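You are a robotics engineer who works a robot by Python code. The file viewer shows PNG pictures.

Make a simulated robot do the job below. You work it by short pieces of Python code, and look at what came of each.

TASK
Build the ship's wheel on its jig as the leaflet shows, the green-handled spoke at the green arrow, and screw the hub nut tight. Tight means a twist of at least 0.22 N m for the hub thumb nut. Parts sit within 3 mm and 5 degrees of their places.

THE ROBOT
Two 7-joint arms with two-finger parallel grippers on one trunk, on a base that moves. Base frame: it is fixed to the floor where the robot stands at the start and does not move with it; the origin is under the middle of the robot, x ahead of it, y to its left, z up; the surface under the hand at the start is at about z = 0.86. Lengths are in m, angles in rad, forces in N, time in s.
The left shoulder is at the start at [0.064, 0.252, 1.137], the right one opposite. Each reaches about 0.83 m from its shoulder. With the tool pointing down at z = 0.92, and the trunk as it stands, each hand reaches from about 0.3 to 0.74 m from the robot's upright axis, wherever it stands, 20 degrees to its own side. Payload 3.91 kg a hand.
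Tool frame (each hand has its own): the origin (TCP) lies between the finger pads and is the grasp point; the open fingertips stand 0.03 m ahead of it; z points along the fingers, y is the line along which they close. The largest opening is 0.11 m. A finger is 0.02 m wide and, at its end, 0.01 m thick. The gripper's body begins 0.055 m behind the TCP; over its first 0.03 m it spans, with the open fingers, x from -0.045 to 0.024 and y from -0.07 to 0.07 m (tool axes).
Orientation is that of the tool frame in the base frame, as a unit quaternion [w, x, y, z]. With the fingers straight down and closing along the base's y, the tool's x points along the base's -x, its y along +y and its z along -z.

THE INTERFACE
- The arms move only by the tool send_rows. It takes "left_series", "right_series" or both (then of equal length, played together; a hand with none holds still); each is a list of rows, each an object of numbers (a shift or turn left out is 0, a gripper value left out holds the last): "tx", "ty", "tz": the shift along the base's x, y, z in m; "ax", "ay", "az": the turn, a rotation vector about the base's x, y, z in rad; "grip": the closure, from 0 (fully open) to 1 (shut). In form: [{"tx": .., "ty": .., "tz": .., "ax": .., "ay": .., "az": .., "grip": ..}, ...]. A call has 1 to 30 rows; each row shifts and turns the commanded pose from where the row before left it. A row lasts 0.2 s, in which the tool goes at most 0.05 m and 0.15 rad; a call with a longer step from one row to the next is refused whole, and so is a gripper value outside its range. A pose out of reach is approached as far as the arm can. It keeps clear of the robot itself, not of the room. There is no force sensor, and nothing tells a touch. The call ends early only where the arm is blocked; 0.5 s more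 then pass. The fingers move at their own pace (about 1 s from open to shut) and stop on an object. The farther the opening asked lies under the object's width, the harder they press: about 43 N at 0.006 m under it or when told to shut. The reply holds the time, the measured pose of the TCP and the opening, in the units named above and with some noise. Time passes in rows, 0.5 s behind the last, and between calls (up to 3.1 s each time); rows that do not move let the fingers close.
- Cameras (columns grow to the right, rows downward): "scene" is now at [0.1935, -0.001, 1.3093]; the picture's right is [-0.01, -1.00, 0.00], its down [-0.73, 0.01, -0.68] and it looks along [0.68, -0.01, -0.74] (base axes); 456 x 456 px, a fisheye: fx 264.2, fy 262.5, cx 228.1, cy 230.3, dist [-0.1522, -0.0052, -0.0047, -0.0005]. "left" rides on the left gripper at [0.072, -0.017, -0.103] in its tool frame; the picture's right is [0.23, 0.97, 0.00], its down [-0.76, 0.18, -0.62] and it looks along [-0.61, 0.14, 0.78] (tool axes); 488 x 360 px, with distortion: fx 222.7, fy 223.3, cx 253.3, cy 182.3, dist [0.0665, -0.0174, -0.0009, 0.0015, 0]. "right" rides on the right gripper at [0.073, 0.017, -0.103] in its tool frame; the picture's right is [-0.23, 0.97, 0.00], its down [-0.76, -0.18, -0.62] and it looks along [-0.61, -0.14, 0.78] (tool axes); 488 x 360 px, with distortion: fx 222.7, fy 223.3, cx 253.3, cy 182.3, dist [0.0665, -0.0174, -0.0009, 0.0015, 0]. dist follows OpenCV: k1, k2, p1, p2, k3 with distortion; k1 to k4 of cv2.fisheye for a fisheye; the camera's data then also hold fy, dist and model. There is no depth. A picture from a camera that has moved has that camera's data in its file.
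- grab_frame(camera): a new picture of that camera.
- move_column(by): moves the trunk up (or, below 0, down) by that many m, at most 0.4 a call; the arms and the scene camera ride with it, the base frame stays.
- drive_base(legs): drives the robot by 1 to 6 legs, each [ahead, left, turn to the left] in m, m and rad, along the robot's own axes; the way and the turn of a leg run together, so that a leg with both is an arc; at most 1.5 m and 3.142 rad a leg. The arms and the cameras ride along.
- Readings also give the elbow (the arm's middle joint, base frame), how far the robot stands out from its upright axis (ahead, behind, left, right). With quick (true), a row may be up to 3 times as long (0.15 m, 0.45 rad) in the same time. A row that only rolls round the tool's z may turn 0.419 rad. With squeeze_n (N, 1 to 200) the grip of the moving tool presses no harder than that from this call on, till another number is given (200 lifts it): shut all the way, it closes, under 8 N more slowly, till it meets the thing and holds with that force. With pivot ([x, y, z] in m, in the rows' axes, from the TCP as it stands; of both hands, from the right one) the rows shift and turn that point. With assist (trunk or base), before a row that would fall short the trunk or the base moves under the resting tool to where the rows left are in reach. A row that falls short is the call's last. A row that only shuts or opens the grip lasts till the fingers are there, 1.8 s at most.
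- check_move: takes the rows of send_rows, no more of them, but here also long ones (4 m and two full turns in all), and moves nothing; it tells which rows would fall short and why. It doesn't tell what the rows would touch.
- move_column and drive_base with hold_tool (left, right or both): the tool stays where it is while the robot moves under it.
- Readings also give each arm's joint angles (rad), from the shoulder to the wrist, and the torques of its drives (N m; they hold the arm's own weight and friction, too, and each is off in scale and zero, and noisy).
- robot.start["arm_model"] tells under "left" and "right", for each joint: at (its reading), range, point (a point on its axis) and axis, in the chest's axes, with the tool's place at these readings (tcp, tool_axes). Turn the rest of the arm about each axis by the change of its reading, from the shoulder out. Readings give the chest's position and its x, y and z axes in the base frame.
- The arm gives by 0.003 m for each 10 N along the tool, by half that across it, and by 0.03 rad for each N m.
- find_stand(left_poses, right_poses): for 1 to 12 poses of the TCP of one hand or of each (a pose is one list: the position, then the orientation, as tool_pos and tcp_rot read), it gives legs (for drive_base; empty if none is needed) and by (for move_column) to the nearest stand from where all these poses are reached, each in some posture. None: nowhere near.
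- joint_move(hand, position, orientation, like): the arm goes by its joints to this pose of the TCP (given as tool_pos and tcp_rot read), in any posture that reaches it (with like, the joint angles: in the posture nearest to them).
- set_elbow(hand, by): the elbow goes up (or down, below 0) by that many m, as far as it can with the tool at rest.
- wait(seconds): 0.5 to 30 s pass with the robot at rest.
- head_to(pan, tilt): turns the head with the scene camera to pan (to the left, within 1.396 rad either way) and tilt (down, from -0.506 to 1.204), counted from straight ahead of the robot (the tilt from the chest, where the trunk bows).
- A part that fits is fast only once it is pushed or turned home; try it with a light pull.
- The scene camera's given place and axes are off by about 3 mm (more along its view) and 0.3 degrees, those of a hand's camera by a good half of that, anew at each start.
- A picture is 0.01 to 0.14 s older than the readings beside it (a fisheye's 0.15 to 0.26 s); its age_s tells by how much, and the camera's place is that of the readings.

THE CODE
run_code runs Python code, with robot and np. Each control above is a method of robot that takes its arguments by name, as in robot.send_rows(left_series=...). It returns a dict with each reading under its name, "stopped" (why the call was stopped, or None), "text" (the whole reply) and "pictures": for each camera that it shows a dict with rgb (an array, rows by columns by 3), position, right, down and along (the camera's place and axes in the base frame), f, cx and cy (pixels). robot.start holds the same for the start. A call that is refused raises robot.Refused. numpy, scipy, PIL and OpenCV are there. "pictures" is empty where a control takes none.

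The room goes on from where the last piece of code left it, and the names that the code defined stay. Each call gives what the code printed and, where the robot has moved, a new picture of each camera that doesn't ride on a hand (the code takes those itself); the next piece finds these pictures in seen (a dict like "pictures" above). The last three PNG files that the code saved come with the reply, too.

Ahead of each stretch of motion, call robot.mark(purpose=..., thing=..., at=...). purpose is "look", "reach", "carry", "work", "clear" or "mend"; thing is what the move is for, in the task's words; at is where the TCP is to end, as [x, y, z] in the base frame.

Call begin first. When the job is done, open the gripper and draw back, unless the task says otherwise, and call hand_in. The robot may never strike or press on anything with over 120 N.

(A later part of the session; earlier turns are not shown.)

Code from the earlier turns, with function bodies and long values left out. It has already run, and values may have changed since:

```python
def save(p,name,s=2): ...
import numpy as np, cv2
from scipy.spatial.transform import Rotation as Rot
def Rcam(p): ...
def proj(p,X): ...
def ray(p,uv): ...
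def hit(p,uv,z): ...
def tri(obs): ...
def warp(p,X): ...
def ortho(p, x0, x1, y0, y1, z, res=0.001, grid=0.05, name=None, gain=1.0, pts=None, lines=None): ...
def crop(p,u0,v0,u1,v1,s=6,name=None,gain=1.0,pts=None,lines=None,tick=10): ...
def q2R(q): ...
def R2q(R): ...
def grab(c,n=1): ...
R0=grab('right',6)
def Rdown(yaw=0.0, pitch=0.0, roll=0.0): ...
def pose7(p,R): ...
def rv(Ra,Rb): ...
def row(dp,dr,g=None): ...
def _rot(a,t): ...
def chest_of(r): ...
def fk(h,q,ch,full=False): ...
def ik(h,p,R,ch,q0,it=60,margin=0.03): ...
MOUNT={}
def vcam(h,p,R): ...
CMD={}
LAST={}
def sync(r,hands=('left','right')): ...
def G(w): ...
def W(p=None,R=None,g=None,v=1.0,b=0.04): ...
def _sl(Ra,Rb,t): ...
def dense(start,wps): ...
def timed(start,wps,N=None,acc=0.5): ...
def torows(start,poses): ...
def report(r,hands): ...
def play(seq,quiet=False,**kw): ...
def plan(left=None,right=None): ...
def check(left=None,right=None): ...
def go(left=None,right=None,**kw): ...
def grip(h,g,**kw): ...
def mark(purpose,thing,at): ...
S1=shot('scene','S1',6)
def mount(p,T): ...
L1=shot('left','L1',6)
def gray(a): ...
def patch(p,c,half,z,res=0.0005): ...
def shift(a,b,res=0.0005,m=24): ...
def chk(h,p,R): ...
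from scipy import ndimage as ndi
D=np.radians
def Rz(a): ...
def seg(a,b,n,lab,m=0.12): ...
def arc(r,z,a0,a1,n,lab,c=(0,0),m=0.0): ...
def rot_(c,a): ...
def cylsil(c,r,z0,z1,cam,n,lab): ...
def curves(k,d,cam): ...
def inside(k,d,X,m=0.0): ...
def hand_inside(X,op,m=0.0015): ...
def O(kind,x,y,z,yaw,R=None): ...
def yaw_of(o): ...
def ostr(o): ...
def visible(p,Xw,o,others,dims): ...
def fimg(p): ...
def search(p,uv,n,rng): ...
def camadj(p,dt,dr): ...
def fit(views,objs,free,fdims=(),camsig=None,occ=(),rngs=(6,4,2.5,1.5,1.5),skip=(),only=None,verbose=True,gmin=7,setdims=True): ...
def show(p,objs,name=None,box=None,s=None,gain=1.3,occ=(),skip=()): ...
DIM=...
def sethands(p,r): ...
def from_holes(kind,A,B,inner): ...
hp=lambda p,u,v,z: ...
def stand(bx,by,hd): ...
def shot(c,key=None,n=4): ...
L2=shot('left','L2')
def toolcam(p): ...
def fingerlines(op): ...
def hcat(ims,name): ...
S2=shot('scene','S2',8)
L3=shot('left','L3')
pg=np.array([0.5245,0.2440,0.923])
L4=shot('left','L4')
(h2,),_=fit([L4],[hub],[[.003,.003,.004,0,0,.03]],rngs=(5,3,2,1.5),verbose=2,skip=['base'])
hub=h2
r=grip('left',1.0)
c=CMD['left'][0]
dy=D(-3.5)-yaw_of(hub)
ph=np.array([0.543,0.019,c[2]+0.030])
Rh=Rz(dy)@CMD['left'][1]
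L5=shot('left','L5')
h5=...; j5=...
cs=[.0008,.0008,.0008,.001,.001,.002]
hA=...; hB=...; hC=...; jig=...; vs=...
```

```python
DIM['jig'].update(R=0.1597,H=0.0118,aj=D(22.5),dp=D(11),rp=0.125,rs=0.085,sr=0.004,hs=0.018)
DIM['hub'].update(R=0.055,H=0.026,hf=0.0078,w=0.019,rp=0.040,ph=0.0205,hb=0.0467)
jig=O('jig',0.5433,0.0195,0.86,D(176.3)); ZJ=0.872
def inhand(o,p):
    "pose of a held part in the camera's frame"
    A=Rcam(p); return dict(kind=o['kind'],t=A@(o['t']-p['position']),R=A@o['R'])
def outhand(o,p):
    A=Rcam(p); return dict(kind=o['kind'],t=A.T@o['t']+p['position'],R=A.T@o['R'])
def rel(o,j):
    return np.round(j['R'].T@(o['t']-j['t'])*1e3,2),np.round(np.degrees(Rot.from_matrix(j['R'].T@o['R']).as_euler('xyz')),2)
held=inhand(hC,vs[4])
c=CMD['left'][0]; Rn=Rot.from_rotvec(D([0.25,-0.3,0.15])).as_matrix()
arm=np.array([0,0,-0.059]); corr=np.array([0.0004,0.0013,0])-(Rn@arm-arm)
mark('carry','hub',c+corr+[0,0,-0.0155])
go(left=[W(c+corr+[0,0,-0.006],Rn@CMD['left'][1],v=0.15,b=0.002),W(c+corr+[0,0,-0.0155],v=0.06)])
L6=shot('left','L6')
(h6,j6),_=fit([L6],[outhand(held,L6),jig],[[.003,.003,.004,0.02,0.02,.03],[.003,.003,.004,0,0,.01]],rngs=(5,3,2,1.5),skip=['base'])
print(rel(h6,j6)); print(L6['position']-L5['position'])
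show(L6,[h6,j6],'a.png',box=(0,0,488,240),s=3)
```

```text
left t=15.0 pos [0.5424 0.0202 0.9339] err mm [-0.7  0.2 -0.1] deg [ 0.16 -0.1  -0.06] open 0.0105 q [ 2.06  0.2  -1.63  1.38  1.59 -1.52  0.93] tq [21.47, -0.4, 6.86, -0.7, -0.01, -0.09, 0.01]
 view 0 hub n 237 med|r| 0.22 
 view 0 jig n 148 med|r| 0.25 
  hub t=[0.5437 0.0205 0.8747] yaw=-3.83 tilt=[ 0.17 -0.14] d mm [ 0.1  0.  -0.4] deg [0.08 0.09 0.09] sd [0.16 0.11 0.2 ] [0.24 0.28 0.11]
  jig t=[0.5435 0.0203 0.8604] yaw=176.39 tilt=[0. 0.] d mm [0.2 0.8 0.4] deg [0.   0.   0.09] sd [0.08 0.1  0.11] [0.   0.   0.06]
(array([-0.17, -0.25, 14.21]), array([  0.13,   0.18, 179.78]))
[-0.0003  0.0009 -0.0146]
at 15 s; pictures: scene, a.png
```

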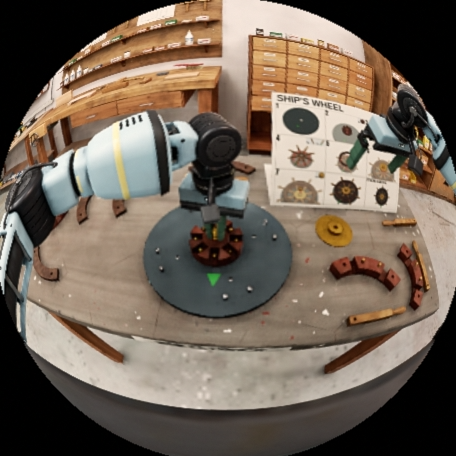

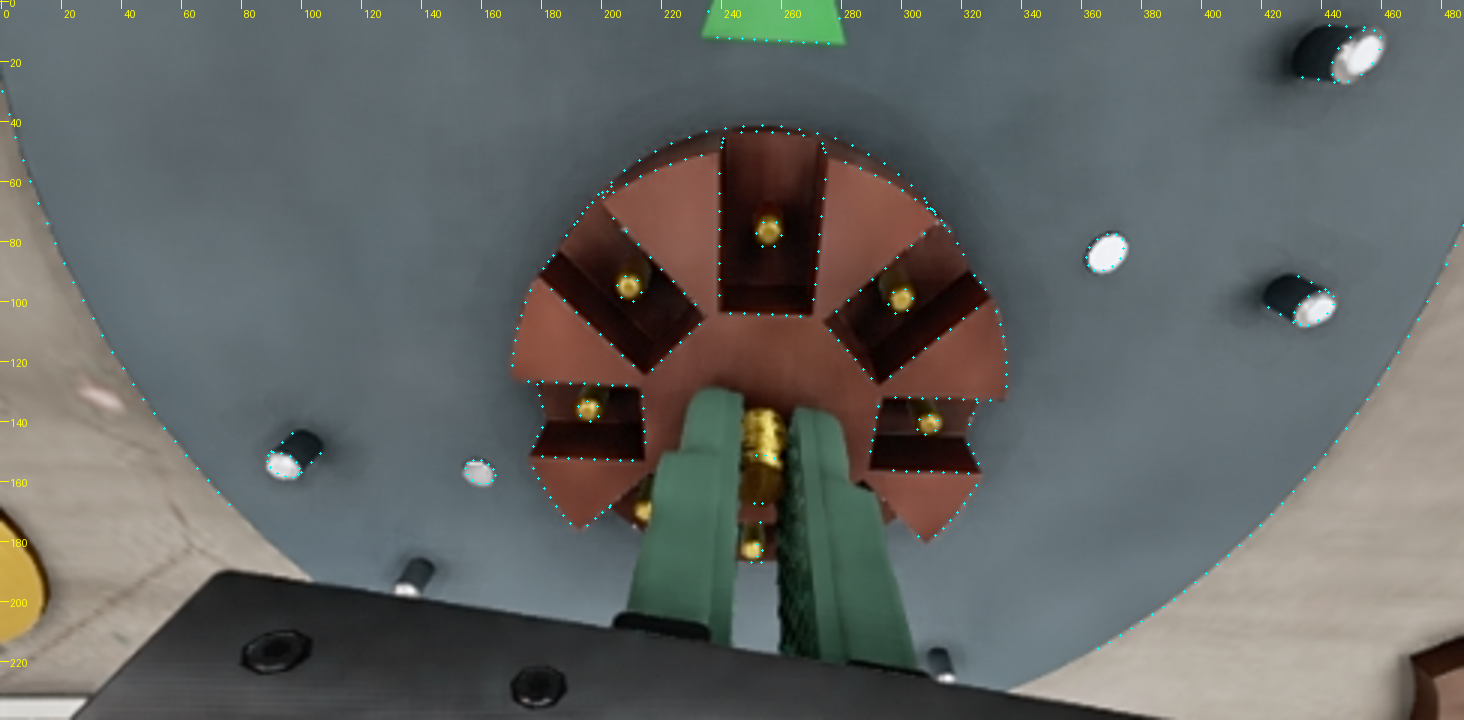

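```python
def meas(h,key,objs,free,**kw):
    p=shot(h,key); os_,_=fit([p],objs(p),free,**dict(dict(rngs=(4,2.5,1.5),skip=['base'],verbose=False),**kw)); return p,os_
FH=[.003,.003,.004,0.02,0.02,.03]; FJ=[.003,.003,.004,0,0,.01]
c0=CMD['left'][0].copy()
mark('work','hub',c0+[0,0,-0.0024])
go(left=[W(c0+[0,0,-0.0085],v=0.08)])
L7,(h7,j7)=meas('left','L7',lambda p:[outhand(held,p),jig],[FH,FJ]); print('pressed',rel(h7,j7),L7['position']-L6['position'])
go(left=[W(c0+[0,0,0.0003],v=0.1)])
L8,(h8,j8)=meas('left','L8',lambda p:[outhand(held,p),jig],[FH,FJ]); print('pulled',rel(h8,j8),L8['position']-L6['position'])
show(L8,[h8,j8],'a.png',box=(0,0,488,240),s=3)
```

```text
left t=15.9 pos [0.5425 0.0199 0.9318] err mm [-0.6 -0.1  6.3] deg [-0.05  0.04 -0.29] open 0.0105 q [ 2.05  0.2  -1.63  1.37  1.59 -1.52  0.92] tq [16.38, -0.82, 3.31, -0.91, -0.22, 0.34, -0.07]
pressed (array([-0.4 , -0.26, 11.64]), array([ -0.19,   0.32, 179.74])) [ 0.0012  0.0017 -0.0037]
left t=16.6 pos [0.5424 0.0201 0.9333] err mm [-0.7  0.1 -1. ] deg [ 0.19  0.13 -0.28] open 0.0105 q [ 2.05  0.2  -1.63  1.37  1.59 -1.52  0.92] tq [22.65, 0.34, 7.05, -1.27, -0.5, 0.18, 0.0]
pulled (array([-0.48, -0.23, 13.69]), array([  0.04,   0.47, 179.92])) [-0.0001 -0.001  -0.0004]
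at 17 s; pictures: scene, a.png
```

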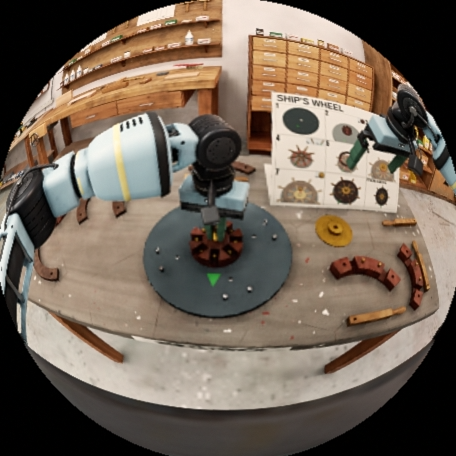

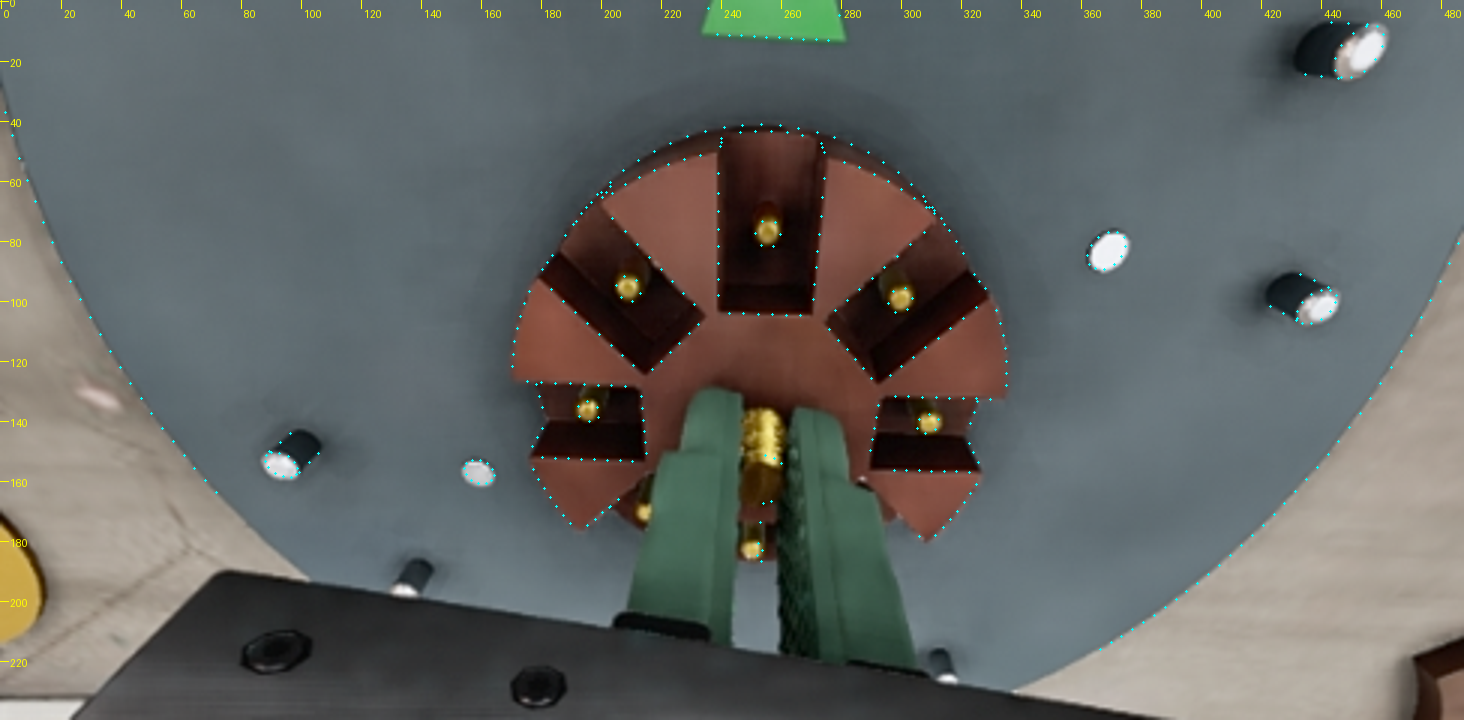

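```python
def force(r,r0,h):
    J=fk(h,r[h+'_joint angles'],chest_of(r),True)[2]; dt=np.array(r[h+'_joint torques'])-np.array(r0[h+'_joint torques'] if isinstance(r0,dict) else r0)
    w=1/np.array([.6,.6,.4,.4,.2,.2,.08]); A=(J.T*w[:,None]); A=np.vstack([A,np.diag([0,0,0,3,3,3])]); F=np.linalg.lstsq(A,np.r_[dt*w,np.zeros(6)],rcond=None)[0]
    return np.round(F,2)
print(force({**LAST,'left_joint torques':[16.38, -0.82, 3.31, -0.91, -0.22, 0.34, -0.07]},[21.47, -0.4, 6.86, -0.7, -0.01, -0.09, 0.01],'left'))
mark('work','hub',c0+[0,0,-0.0024])
r0=go(left=[W(c0+[0,0,0.009],v=0.15)])
r1=go(left=[W(c0+[0,0,-0.016],v=0.1)]); print('F',force(r1,r0,'left'))
L7,(h7,j7)=meas('left','L7',lambda p:[outhand(held,p),jig],[FH,FJ]); print('pressed',rel(h7,j7),L7['position']-L6['position'])
r2=go(left=[W(c0+[0,0,0.0012],v=0.12)]); print('F',force(r2,r0,'left'))
L8,(h8,j8)=meas('left','L8',lambda p:[outhand(held,p),jig],[FH,FJ]); print('pulled',rel(h8,j8),L8['position']-L6['position'])
```

```text
[  2.08  -1.56 -11.8    0.01   0.02  -0.07]
left t=17.2 pos [0.544  0.0196 0.9434] err mm [ 0.9 -0.4  0.4] deg [ 0.18  0.02 -0.17] open 0.0105 q [ 2.07  0.2  -1.62  1.38  1.6  -1.54  0.92] tq [21.23, 0.64, 6.9, -1.32, 0.08, -0.12, -0.13]
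left t=18.8 pos [0.5428 0.0192 0.9287] err mm [-0.3 -0.8 10.7] deg [-0.21 -0.28 -0.17] open 0.0106 q [ 2.04  0.21 -1.62  1.38  1.57 -1.52  0.92] tq [10.03, 0.06, -0.12, -0.43, -0.15, 0.25, -0.06]
F [ -0.47  -1.7  -23.26   0.03  -0.35   0.05]
pressed (array([-0.44, -0.03, 11.61]), array([ -0.24,   0.31, 179.98])) [-0.0011 -0.0014 -0.0064]
left t=20.0 pos [0.544  0.0194 0.9359] err mm [ 0.9 -0.6  0.7] deg [ 0.16 -0.1  -0.17] open 0.0105 q [ 2.06  0.2  -1.63  1.37  1.6  -1.52  0.92] tq [22.05, -0.45, 6.62, -0.26, -0.11, -0.06, 0.0]
F [-1.96 -1.35  0.27  0.28 -0.46  0.1 ]
pulled (array([-1.1 , -0.5 , 17.99]), array([   0.37,    0.82, -179.79])) [-0.0001 -0.0011  0.001 ]
at 20 s; pictures: scene
```

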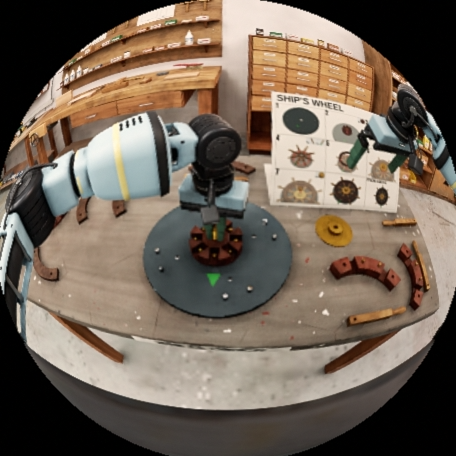

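```python
held=inhand(h8,L8); c1=CMD['left'][0].copy()+[-0.0008,-0.0002,0]
mark('work','hub',c1+[0,0,-0.0064])
r1=go(left=[W(c1,v=0.1,b=0.0005),W(c1+[0,0,-0.0064-0.017],v=0.1)]); print('F',force(r1,r0,'left'))
L7,(h7,j7)=meas('left','L7',lambda p:[outhand(held,p),jig],[FH,FJ]); print('pressed',rel(h7,j7))
r2=go(left=[W(c1+[0,0,-0.0064+0.002],v=0.12)]); print('F',force(r2,r0,'left'))
L8,(h8,j8)=meas('left','L8',lambda p:[outhand(held,p),jig],[FH,FJ]); print('pulled',rel(h8,j8))
```

```text
left t=21.3 pos [0.5429 0.0194 0.929 ] err mm [ 0.6 -0.4 17.2] deg [-0.21 -0.28 -0.17] open 0.0106 q [ 2.04  0.21 -1.63  1.38  1.58 -1.51  0.92] tq [3.9, -2.43, -2.72, -0.15, 0.06, 0.37, -0.08]
F [ -0.39  -5.56 -34.18   0.33  -0.2    0.04]
pressed (array([-0.49, -0.19, 11.55]), array([  -0.02,    0.31, -179.88]))
left t=22.5 pos [0.5428 0.0182 0.9307] err mm [ 0.5 -1.6 -0.1] deg [ 0.05 -0.08 -0.17] open 0.0105 q [ 2.05  0.21 -1.63  1.38  1.58 -1.52  0.93] tq [20.92, -0.28, 6.73, -0.28, 0.09, -0.12, 0.0]
F [-2.36 -1.07 -0.49  0.16 -0.33  0.11]
pulled (array([ 0.05, -0.44, 14.27]), array([  0.37,   0.55, 179.98]))
at 22 s; pictures: scene
```

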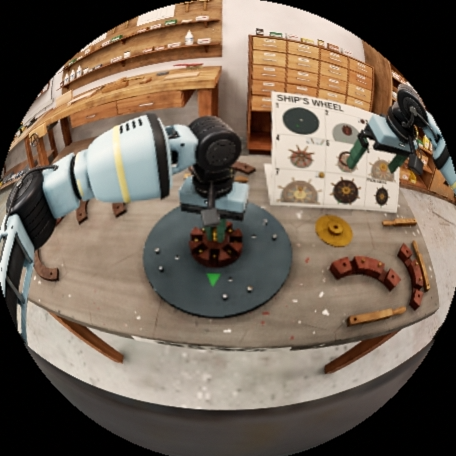

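```python
DIM['rim'].update(H=0.026,hf=0.0078,w=0.019,ph=0.034,pr=0.003,hr=0.0045,ap=D(11))
# scene camera correction from the jig and hub as the hand camera measured them
hA2=O('hub',0.5085,0.3047,0.86,D(-8.62))
c1o=from_holes('cover',hp(L1,871,181,0.87),hp(L1,1047,369,0.87),(1,-0.5))
(c1o,),_=fit([L1,L2],[c1o],[[.01,.01,0,0,0,.1]],[('cover',k) for k in ['Ri','Ro','al','ah','hr']],skip=['base'],rngs=(4,3,2))
rim1=from_holes('rim',hit(S2,(344.3,265),0.886)[:2]-[0.008,0],hit(S2,(392.7,276.7),0.886)[:2]-[0.008,0],(-1,0))
(rim1,),_=fit([R0],[rim1],[[.01,.01,0,0,0,.1]],skip=['base','pin','floor'],rngs=(10,8,6,4,3,2))
show(R0,[rim1],'a.png')
ob=[dict(jig,skip=['pin','pinside','screw']),dict(hA2,only=['top','toparc']),dict(c1o,skip=['base']),dict(rim1,skip=['base','pin','floor'])]
_,(Sc,)=fit([camadj(S2,np.array([0.002,-0.002,-0.005]),np.zeros(3))],ob,[[0]*6]*4,camsig=[[.006,.004,.006,.008,.008,.008]],rngs=(4,3,2,1.5))
show(Sc,ob,'b.png')
print(Sc['position']-S2['position'],np.degrees(rv(Rcam(S2).T,Rcam(Sc).T)))
```

```text
view 0 cover n 185 med|r| 0.21 
 view 1 cover n 60 med|r| 0.16 
  cover t=[0.5736 0.4556 0.86  ] yaw=152.53 tilt=[0. 0.] d mm [-0.1  0.2  0. ] deg [0.   0.   0.18] sd [0.34 0.28 0.  ] [0.   0.   0.13]
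  dims {'cover.Ri': (np.float64(0.10832), np.float64(0.00034)), 'cover.Ro': (np.float64(0.14152), np.float64(0.00036)), 'cover.al': (np.float64(0.78244), np.float64(0.00317)), 'cover.ah': (np.float64(0.59464), np.float64(0.0033)), 'cover.hr': (np.float64(0.00436), np.float64(0.00023))}
 view 0 rim n 165 med|r| 0.32 
  rim t=[ 0.3528 -0.2766  0.86  ] yaw=-19.97 tilt=[0. 0.] d mm [5.  7.7 0. ] deg [ 0.    0.   -0.25] sd [0.2 0.2 0. ] [0.  0.  0.2]
 view 0 jig n 345 med|r| 0.19 
 view 0 hub n 228 med|r| 0.25 
 view 0 cover n 188 med|r| 0.21 
 view 0 rim n 212 med|r| 0.22 
  cam 0 mm [ 1.97  0.97 -3.98] deg [ 0.18  0.3  -0.03] sd [0.71 0.73 0.62]
[ 0.00396957 -0.00102953 -0.00897902] [ 0.17695156  0.29789389 -0.03200443]
at 22 s; pictures: a.png, b.png
```

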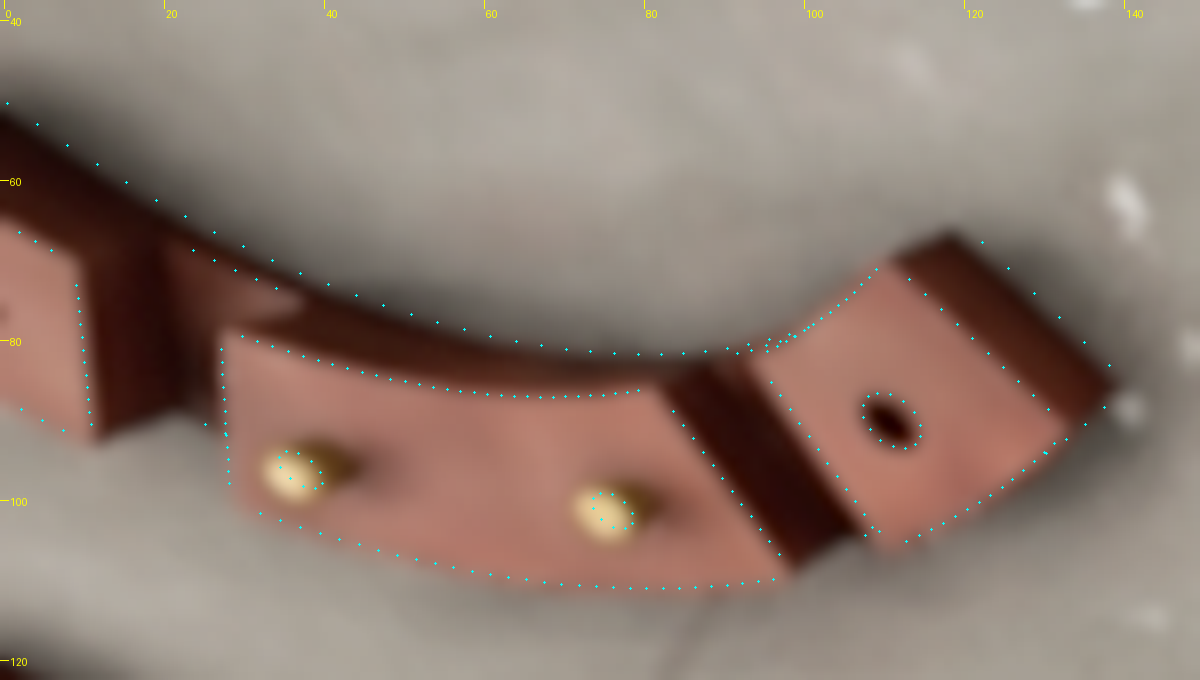

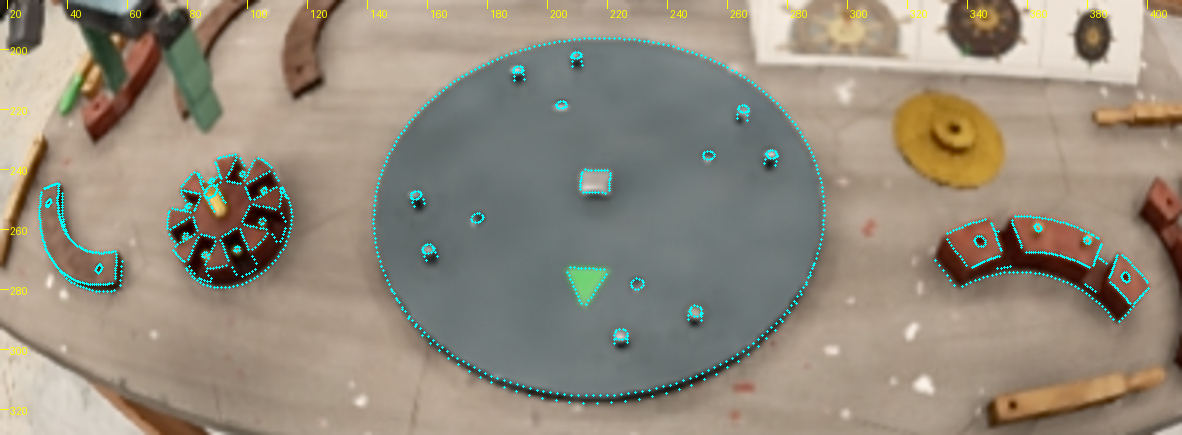

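```python
A=Rcam(S2); SCOR=(A@(Sc['position']-S2['position']),A@rv(Rcam(S2).T,Rcam(Sc).T))
def scor(p):
    A=Rcam(p); return camadj(p,A.T@SCOR[0],A.T@SCOR[1])
S1c=scor(S1); Sc=scor(S2)
DIM['cover'].update(Ri=0.1085,Ro=0.1415,al=0.780,ah=D(34)); DIM['rim'].update(Ri=0.1085,Ro=0.1415,al=0.780,ah=D(34),ph=0.036)
hs=lambda u,v,z: hit(S1c,(u,v),z)
PARTS={'rim1':rim1,'cov1':c1o}
PARTS['rim2']=from_holes('rim',hs(404.3,253.3,.886),hs(415.7,298,.886),(0,1))
PARTS['rim3']=from_holes('rim',hs(50.3,219.4,.886),hs(69,188.8,.886),(0,1))
PARTS['rim4']=from_holes('rim',hs(70.3,167.3,.886),hs(96.7,162.7,.886),(1,0))
PARTS['cov2']=from_holes('cover',hs(80.3,214.3,.87),hs(97,183.4,.87),(0,-1))
PARTS['cov3']=from_holes('cover',hs(117.3,207.2,.87),hs(134.2,175.3,.87),(0,-1))
PARTS['cov4']=from_holes('cover',hs(195.7,166.7,.87),hs(247.3,167.7,.87),(-1,0))
def spk(hole,tip):
    a=hs(*hole,0.878); b=hs(*tip,0.869); return O('spoke',a[0],a[1],0.86,np.arctan2(b[1]-a[1],b[0]-a[0]))
DIM['spoke'].update(e=0.012,L=0.108,Lh=0.055)
PARTS['s1']=spk((354.3,318.7),(404.7,308.7)); PARTS['s2']=spk((427,285),(414.3,241)); PARTS['s3']=spk((413,219.5),(382.3,223.3))
PARTS['s4']=spk((188.3,176),(248,179.7)); PARTS['s5']=spk((133.3,157.7),(179,157.3)); PARTS['s6']=spk((46.7,212.5),(68,181.5))
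PARTS['s7']=spk((56,187.5),(38.7,221.5)); PARTS['s8']=spk((30.7,230.7),(17.7,272))
c=hs(335,228,0.877); PARTS['cap']=O('cap',c[0],c[1],0.86,0); c=hs(115.3,169.5,0.868); PARTS['nut']=O('nut',c[0],c[1],0.86,0)
for k,o in PARTS.items():
    if o['kind'] in('rim','cover') and k not in('rim1','cov1'):
        (PARTS[k],),_=fit([S1c],[o],[[.004,.004,0,0,0,.04]],skip=['pin','floor']+(['base'] if o['kind']=='cover' else []),rngs=(2.5,2,1.5),verbose=False,occ=[b for b in PARTS.values() if b is not o])
def mid(o): return o['t']+o['R']@(np.array([0.125,0,0]) if o['kind'] in('rim','cover') else np.array([0.045,0,0]) if o['kind']=='spoke' else np.zeros(3))
for k,o in PARTS.items(): print(k,ostr(o),'mid',np.round(mid(o),3))
show(S1c,list(PARTS.values()),'a.png',box=(5,145,255,295),s=6,skip=['base']); show(S1c,list(PARTS.values()),'b.png',box=(300,200,440,335),s=7,skip=['base'])
```

```text
rim1 rim t=[ 0.3528 -0.2766  0.86  ] yaw=-19.97 tilt=[0. 0.] mid [ 0.47  -0.319  0.86 ]
cov1 cover t=[0.5736 0.4556 0.86  ] yaw=152.53 tilt=[0. 0.] mid [0.463 0.513 0.86 ]
rim2 rim t=[ 0.4263 -0.3485  0.86  ] yaw=-94.77 tilt=[0. 0.] mid [ 0.416 -0.473  0.86 ]
rim3 rim t=[0.7055 0.6291 0.86  ] yaw=-93.31 tilt=[0. 0.] mid [0.698 0.504 0.86 ]
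rim4 rim t=[1.0153 0.5193 0.86  ] yaw=176.09 tilt=[0. 0.] mid [0.891 0.528 0.86 ]
cov2 cover t=[0.7276 0.3089 0.86  ] yaw=89.10 tilt=[0. 0.] mid [0.73  0.434 0.86 ]
cov3 cover t=[0.7419 0.1791 0.86  ] yaw=85.79 tilt=[0. 0.] mid [0.751 0.304 0.86 ]
cov4 cover t=[0.7428 0.0159 0.86  ] yaw=-3.43 tilt=[0. 0.] mid [0.868 0.008 0.86 ]
s1 spoke t=[ 0.3472 -0.2458  0.86  ] yaw=-93.05 tilt=[0. 0.] mid [ 0.345 -0.291  0.86 ]
s2 spoke t=[ 0.3771 -0.5297  0.86  ] yaw=-8.07 tilt=[0. 0.] mid [ 0.422 -0.536  0.86 ]
s3 spoke t=[ 0.6201 -0.5931  0.86  ] yaw=93.39 tilt=[0. 0.] mid [ 0.617 -0.548  0.86 ]
s4 spoke t=[0.7908 0.1019 0.86  ] yaw=-93.66 tilt=[0. 0.] mid [0.788 0.057 0.86 ]
s5 spoke t=[0.9228 0.31   0.86  ] yaw=-93.46 tilt=[0. 0.] mid [0.92  0.265 0.86 ]
s6 spoke t=[0.6719 0.5849 0.86  ] yaw=-3.29 tilt=[0. 0.] mid [0.717 0.582 0.86 ]
s7 spoke t=[0.8059 0.6185 0.86  ] yaw=178.90 tilt=[0. 0.] mid [0.761 0.619 0.86 ]
s8 spoke t=[0.5918 0.636  0.86  ] yaw=178.34 tilt=[0. 0.] mid [0.547 0.637 0.86 ]
cap cap t=[ 0.5872 -0.261   0.86  ] yaw=0.00 tilt=[0. 0.] mid [ 0.587 -0.261  0.86 ]
nut nut t=[0.8749 0.3666 0.86  ] yaw=0.00 tilt=[0. 0.] mid [0.875 0.367 0.86 ]
at 22 s; pictures: a.png, b.png
```

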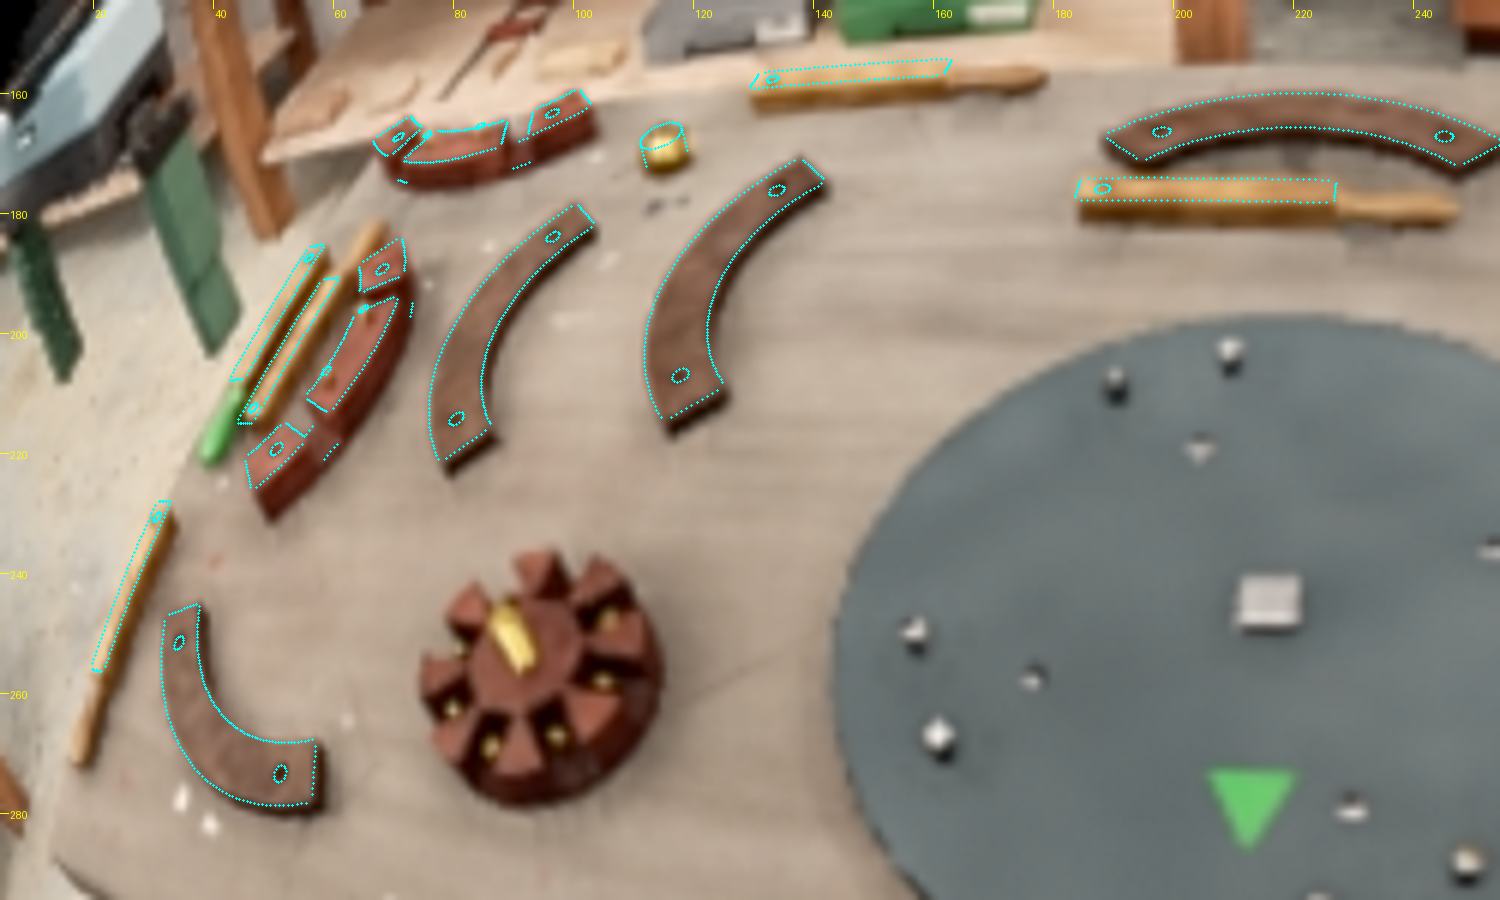

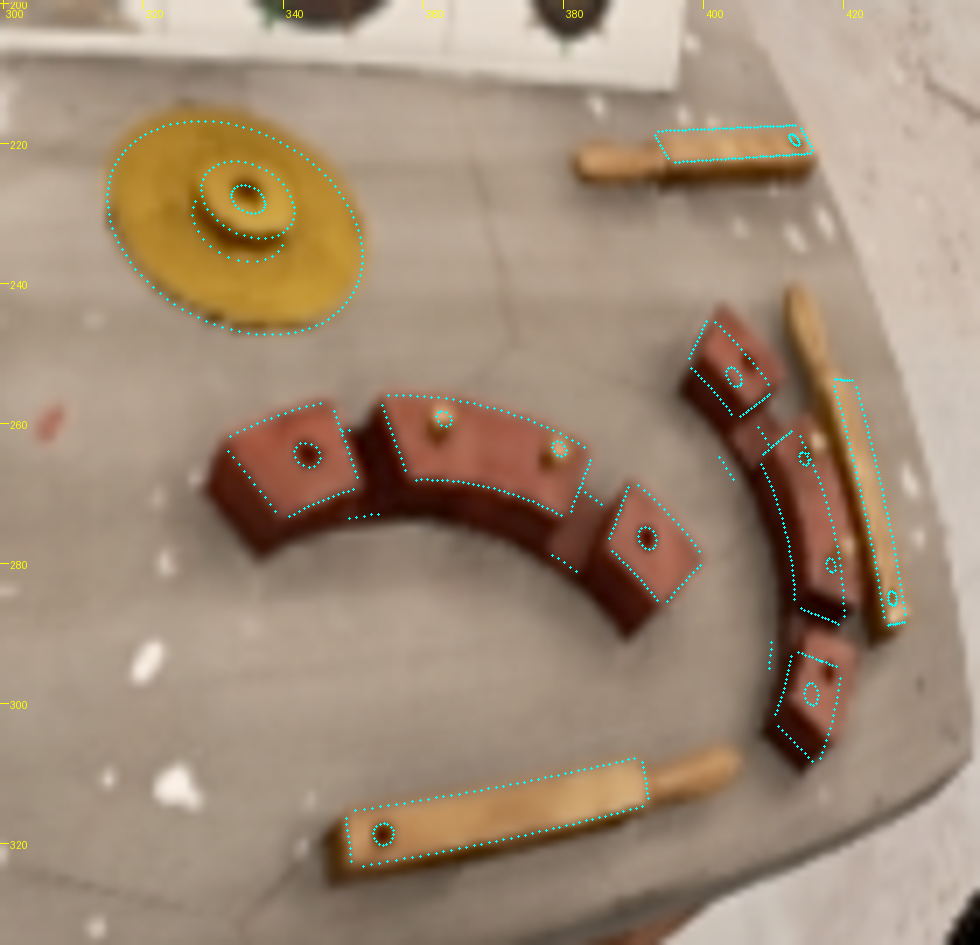

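```python
o=from_holes('rim',hs(402,251.5,.886),hs(417.7,295.3,.886),(0,1))
(PARTS['rim2'],),_=fit([S1c],[o],[[.004,.004,0,0,0,.04]],skip=['pin','floor'],rngs=(2,1.5,1.5),occ=[PARTS['s2']]); print(mid(PARTS['rim2']))
c=CMD['left'][0].copy(); Rl=CMD['left'][1]
mark('carry','hub',c+[0,0,-0.003])
play({'left':[[c+[0,0.0003,-0.002],Rl,1.0],[c+[0,0.0003,-0.003],Rl,1.0]]},quiet=True)
mark('clear','hub',[0.60,0.28,1.05])
grip('left',G(0.035))
m=mid(PARTS['rim2']); ps=yaw_of(PARTS['rim2'])+D(90)
pr=np.r_[m[:2]-0.025*np.array([np.cos(ps),np.sin(ps)]),0.985]
mark('reach','rim piece',pr)
go(left=[W(c+[0,0,0.06],v=0.7,b=0.035),W([0.60,0.28,1.05],Rdown(D(-3)),G(0.056))],right=[W(pr,Rdown(ps),G(0.056))])
S4=scor(shot('scene','S4',6)); R2=shot('right','R2',6)
hub=O('hub',0.5433,0.0195,ZJ,D(176.3))
(hh,),_=fit([S4],[hub],[[.003,.003,0,0,0,.03]],rngs=(2,1.5),skip=['pin']); 
(o,),_=fit([R2],[PARTS['rim2']],[[.006,.006,0,0,0,.05]],skip=['pin','floor','base'],rngs=(10,7,4,3,2))
show(R2,[o,PARTS['s2']],'a.png',box=(60,0,440,230),s=3); show(S4,[jig,hh],'b.png')
```

```text
view 0 rim n 215 med|r| 0.42 
  rim t=[ 0.415  -0.3502  0.86  ] yaw=-85.05 tilt=[0. 0.] d mm [-0.2  1.6  0. ] deg [0.   0.   1.11] sd [0.52 0.59 0.  ] [0.   0.   0.53]
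[ 0.42581674 -0.47472689  0.86      ]
left t=23.7 pos [0.5412 0.0198 0.9291] err mm [-1.1 -0.3  1.3] deg [-0.04  0.16 -0.29] open 0.0353 q [ 2.04  0.21 -1.62  1.38  1.58 -1.52  0.93] tq [20.75, 0.22, 6.31, -0.49, 0.04, -0.2, 0.05]
left t=26.2 pos [0.5995 0.2798 1.0495] err mm [-0.5 -0.2 -0.5] deg [-0.    0.    0.14] open 0.0563 q [ 2.19  0.67 -1.53  1.29  1.66 -1.74  0.58] tq [19.74, -1.49, 6.25, -0.89, 0.1, -0.07, -0.03]
right t=26.2 pos [ 0.4021 -0.4743  0.9867] err mm [1.2 2.6 1.7] deg [ 0.12 -0.11  0.09] open 0.0557 q [ 2.09  1.51 -1.52  1.96 -1.52  1.67 -2.78] tq [9.57, -0.92, 8.47, -0.57, 0.04, 0.1, 0.01]
 view 0 hub n 358 med|r| 0.27 
  hub t=[0.5426 0.0193 0.872 ] yaw=176.44 tilt=[0. 0.] d mm [-0.7 -0.2  0. ] deg [0.   0.   0.14] sd [0.21 0.18 0.  ] [0.   0.   0.28]
 view 0 rim n 88 med|r| 0.75 
  rim t=[ 0.4099 -0.3512  0.86  ] yaw=-83.06 tilt=[0. 0.] d mm [-0.6 -0.5  0. ] deg [0.   0.   1.99] sd [0.23 0.25 0.  ] [0.   0.   0.22]
at 26 s; pictures: scene, a.png, b.png
```

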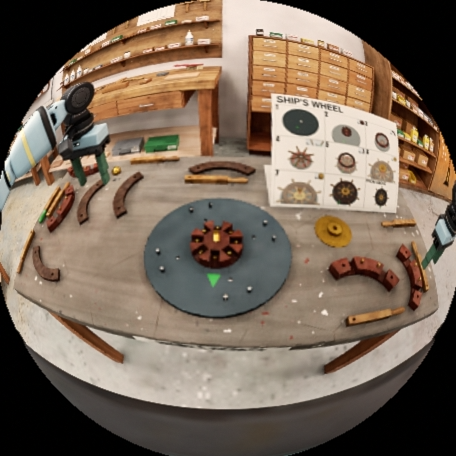

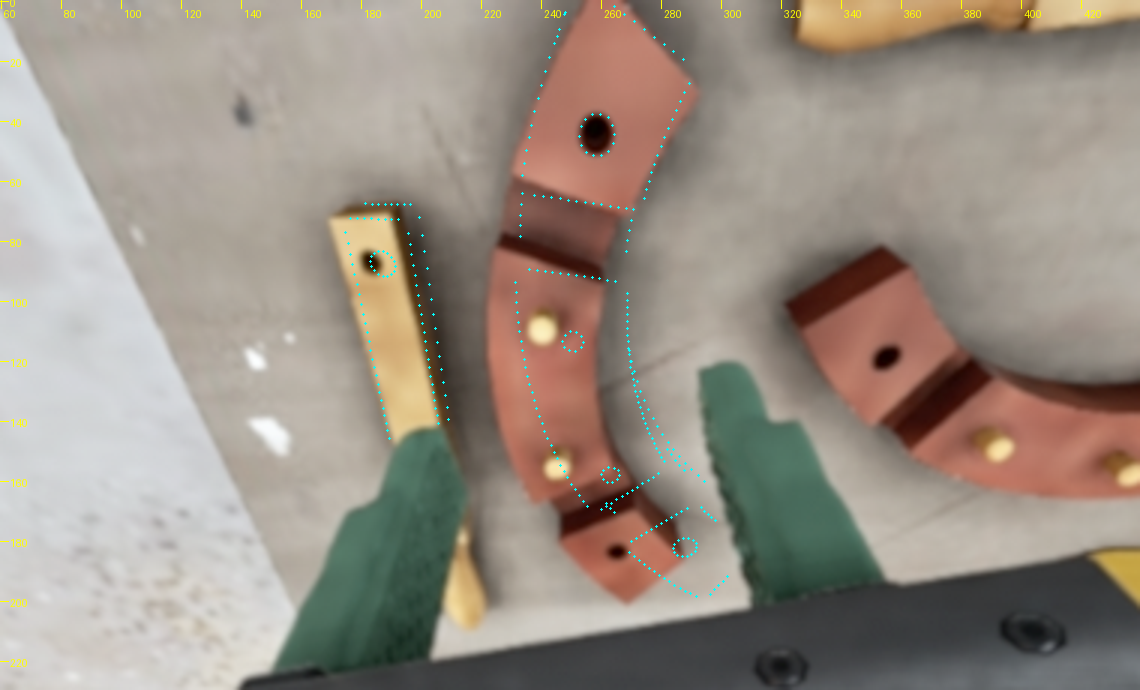

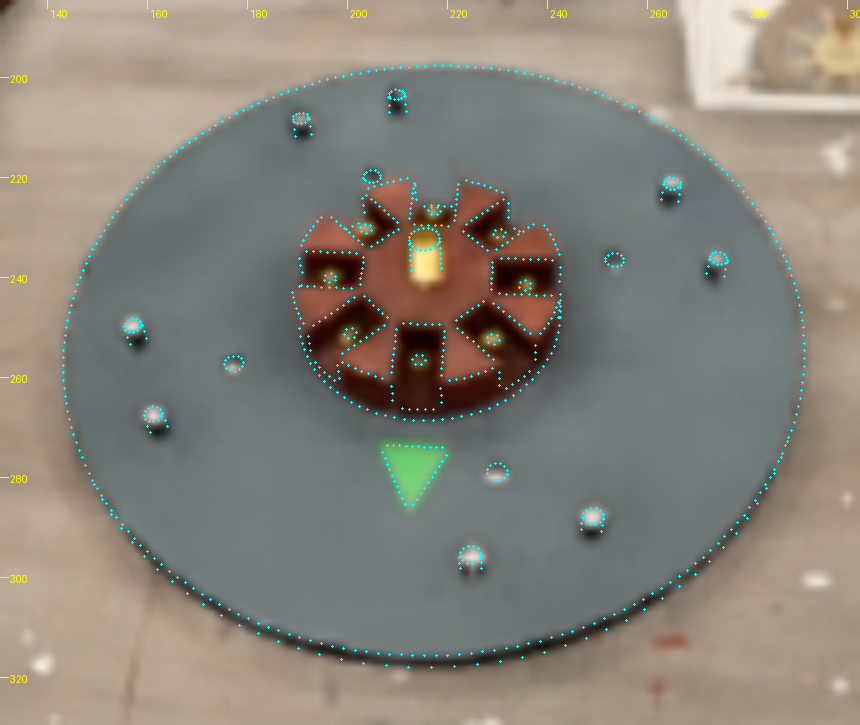

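```python
open('fit2.py','w').write('''
def pivot(o): return o['t']+o['R']@(np.array([0.125,0,0.0]) if o['kind'] in('rim','cover') else np.array([0.045,0,0.0]) if o['kind']=='spoke' else np.zeros(3))
def moved(o,d,a):
    c=pivot(o); R=Rz(a); return dict(o,t=c+R@(o['t']-c)+np.r_[d[0],d[1],0],R=R@o['R'])
def coarse(p,o,r=0.02,ra=8,occ=(),labs=('top','toparc','notch','end','hole','shoulder','boss')):
    f=ndi.gaussian_filter(fimg(p),(1.2,1.2,0)); gx=ndi.sobel(f,1)/8; gy=ndi.sobel(f,0)/8
    P,T,L=curves(o['kind'],DIM[o['kind']],(p['position']-o['t'])@o['R']); k=np.isin(L,labs); P,T,L=P[k],T[k],L[k]
    k=visible(p,P@o['R'].T+o['t'],o,list(occ),DIM); P,T,L=P[k],T[k],L[k]
    best=(-1,None); g=np.arange(-r,r+1e-9,0.001); dd=np.stack(np.meshgrid(g,g,[0]),-1).reshape(-1,3)
    for a in D(np.arange(-ra,ra+.01,1.0)):
        b=moved(o,(0,0),a); X=P@b['R'].T+b['t']; uv0=proj(p,X); t=proj(p,X+T@b['R'].T*1e-4)-uv0; t/=np.linalg.norm(t,axis=1)[:,None]+1e-12
        uv=proj(p,X[None]+dd[:,None]).astype(np.float32)
        A=cv2.remap(gx,uv[...,0],uv[...,1],cv2.INTER_LINEAR); B=cv2.remap(gy,uv[...,0],uv[...,1],cv2.INTER_LINEAR)
        s=np.minimum(np.linalg.norm(A*t[None,:,1,None]-B*t[None,:,0,None],axis=-1),14).mean(1); i=s.argmax()
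        if s[i]>best[0]: best=(s[i],dd[i],a)
    print('  coarse',round(float(best[0]),1),np.round(best[1][:2]*1e3),round(np.degrees(best[2]),1))
    return moved(o,best[1],best[2])
''')
exec(open('fit2.py').read())
o=coarse(R2,PARTS['rim2'],0.025,10)
(o,),_=fit([R2],[o],[[.004,.004,0.002,0,0,.03]],[('rim',k) for k in ['Ri','Ro','al','hr','w','ph','pr']],skip=['floor','base'],rngs=(3,2,1.5),verbose=2,setdims=False)
s=coarse(R2,PARTS['s2'],0.012,5)
(s,),_=fit([R2],[s],[[.004,.004,0,0,0,.03]],[('spoke',k) for k in ['w','e','hr']],skip=['base'],rngs=(3,2,1.5),verbose=2,setdims=False)
o1=coarse(R2,PARTS['rim1'],0.006,2)
(o1,),_=fit([R2],[o1],[[.004,.004,0.002,0,0,.03]],skip=['floor','base'],rngs=(3,2,1.5))
print(mid(o),mid(s),mid(o1))
show(R2,[o,s,o1],'a.png',box=(140,0,460,230),s=4)
print(mount(R2,R2['tool'])[0],mount(R2,R2['cmd'])[0])
```

```text
coarse 14.0 [ -3. -14.] -9.0
 view 0 rim n 229 med|r| 0.13 {'notch': 48, 'end': 18, 'top': 115, 'hole': 28, 'pin': 20}
  rim t=[ 0.4298 -0.3639  0.8565] yaw=-93.76 tilt=[0. 0.] d mm [-1.2  0.1 -3.5] deg [0.   0.   0.29] sd [0.23 0.17 0.53] [0.   0.   0.09]
  dims {'rim.Ri': (np.float64(0.108), np.float64(0.00021)), 'rim.Ro': (np.float64(0.14163), np.float64(0.00026)), 'rim.al': (np.float64(0.78037), np.float64(0.00199)), 'rim.hr': (np.float64(0.00418), np.float64(0.00018)), 'rim.w': (np.float64(0.01867), np.float64(0.00025)), 'rim.ph': (np.float64(0.03574), np.float64(0.00061)), 'rim.pr': (np.float64(0.00393), np.float64(0.00019))}
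  coarse 14.0 [-2. -3.] -2.0
 view 0 spoke n 71 med|r| 0.12 {'top': 47, 'hole': 16, 'end': 8}
  spoke t=[ 0.3763 -0.5328  0.86  ] yaw=-4.01 tilt=[0. 0.] d mm [1.6 3.5 0. ] deg [0.   0.   6.06] sd [0.28 0.22 0.  ] [0.   0.   0.33]
  dims {'spoke.w': (np.float64(0.01767), np.float64(0.00025)), 'spoke.e': (np.float64(0.01241), np.float64(0.00036)), 'spoke.hr': (np.float64(0.00304), np.float64(0.0002))}
  coarse 12.1 [-1. -6.] -1.0
 view 0 rim n 194 med|r| 0.34 
  rim t=[ 0.3525 -0.2782  0.8573] yaw=-20.15 tilt=[0. 0.] d mm [ 0.6  4.1 -2.7] deg [0.   0.   0.82] sd [0.31 0.33 0.47] [0.   0.   0.13]
[ 0.42160889 -0.4886541   0.85653084] [ 0.42121381 -0.5359921   0.86      ] [ 0.46985724 -0.32127319  0.85733272]
[ 0.0747  0.0178 -0.1024] [ 0.0736  0.0199 -0.104 ]
at 26 s; pictures: a.png
```

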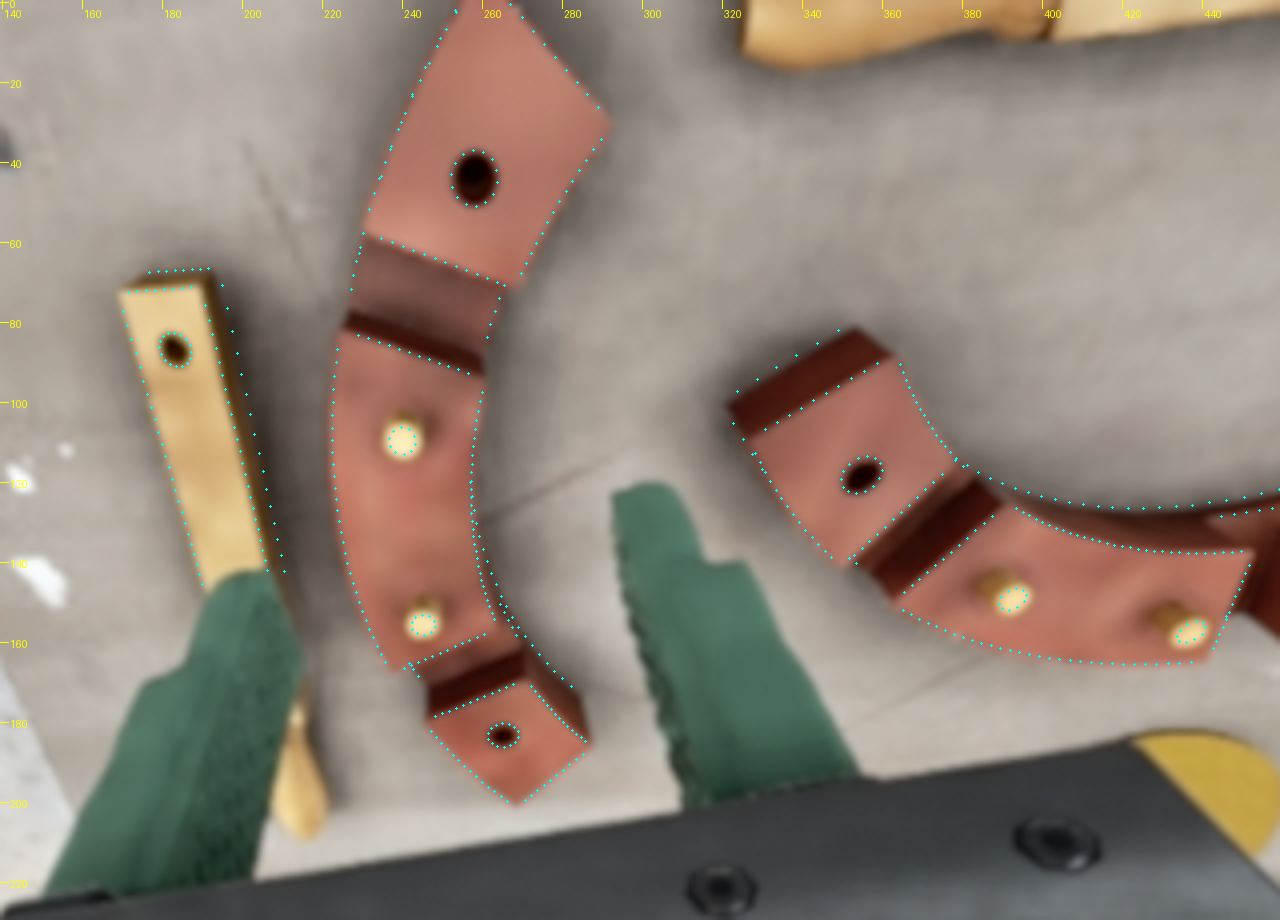

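```python
PARTS['rim2']=o; PARTS['s2']=s; PARTS['rim1']=o1
DIM['rim'].update(pr=0.0038,ph=0.0357,hr=0.0043); DIM['spoke'].update(e=0.0125,hr=0.003,w=0.0177,H=0.0178)
r1=dict(o1,t=np.r_[o1['t'][:2],0.86],skip=['floor']); r2=dict(o,t=np.r_[o['t'][:2],0.86],skip=['floor'],views=[1])
cs=[.004,.004,.004,.003,.003,.003]
os_,vs=fit([R0,R2],[dict(jig,views=[0],skip=['base','pinside']),r1,r2],[[0]*6,[.004,.004,0,0,0,.02],[.004,.004,0,0,0,.02]],[('rim','H'),('rim','Ri'),('rim','Ro')],camsig=[cs,cs],rngs=(4,3,2,1.5),setdims=False)
for a,b in zip([R0,R2],vs):
    A=Rcam(a); print('cam frame',np.round(A@(b['position']-a['position'])*1e3,2),'tool',np.round(MOUNT['right'][1].T@A@(b['position']-a['position'])*1e3,2),np.round(np.degrees(A@rv(Rcam(a).T,Rcam(b).T)),2))
show(vs[0],[jig,os_[1]],'a.png',s=3)
```

```text
view 0 jig n 329 med|r| 0.26 
 view 0 rim n 227 med|r| 0.20 
 view 1 rim n 233 med|r| 0.20 
 view 1 rim n 256 med|r| 0.19 
  rim t=[ 0.3532 -0.2788  0.86  ] yaw=-20.16 tilt=[0. 0.] d mm [ 0.7 -0.7  0. ] deg [ 0.  0. -0.] sd [0.51 0.5  0.  ] [0.   0.   0.13]
  rim t=[ 0.4299 -0.3652  0.86  ] yaw=-93.74 tilt=[0. 0.] d mm [ 0.2 -1.2  0. ] deg [0.   0.   0.02] sd [0.73 0.57 0.  ] [0.   0.   0.15]
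  cam 0 mm [0.59 0.19 3.77] deg [ 0.16  0.04 -0.15] sd [0.71 0.55 0.41]
  cam 1 mm [ 0.2  -1.22  3.24] deg [-0.06  0.07  0.03] sd [0.82 0.73 0.58]
  dims {'rim.H': (np.float64(0.02501), np.float64(0.00025)), 'rim.Ri': (np.float64(0.10823), np.float64(0.00014)), 'rim.Ro': (np.float64(0.14187), np.float64(0.00018))}
cam frame [ 0.32  2.77 -2.62] tool [-0.59  0.18 -3.77] [0.08 0.02 0.2 ]
cam frame [-1.17  2.31 -2.31] tool [-0.09 -1.22 -3.24] [ 0.06 -0.04 -0.07]
at 26 s; pictures: a.png
```

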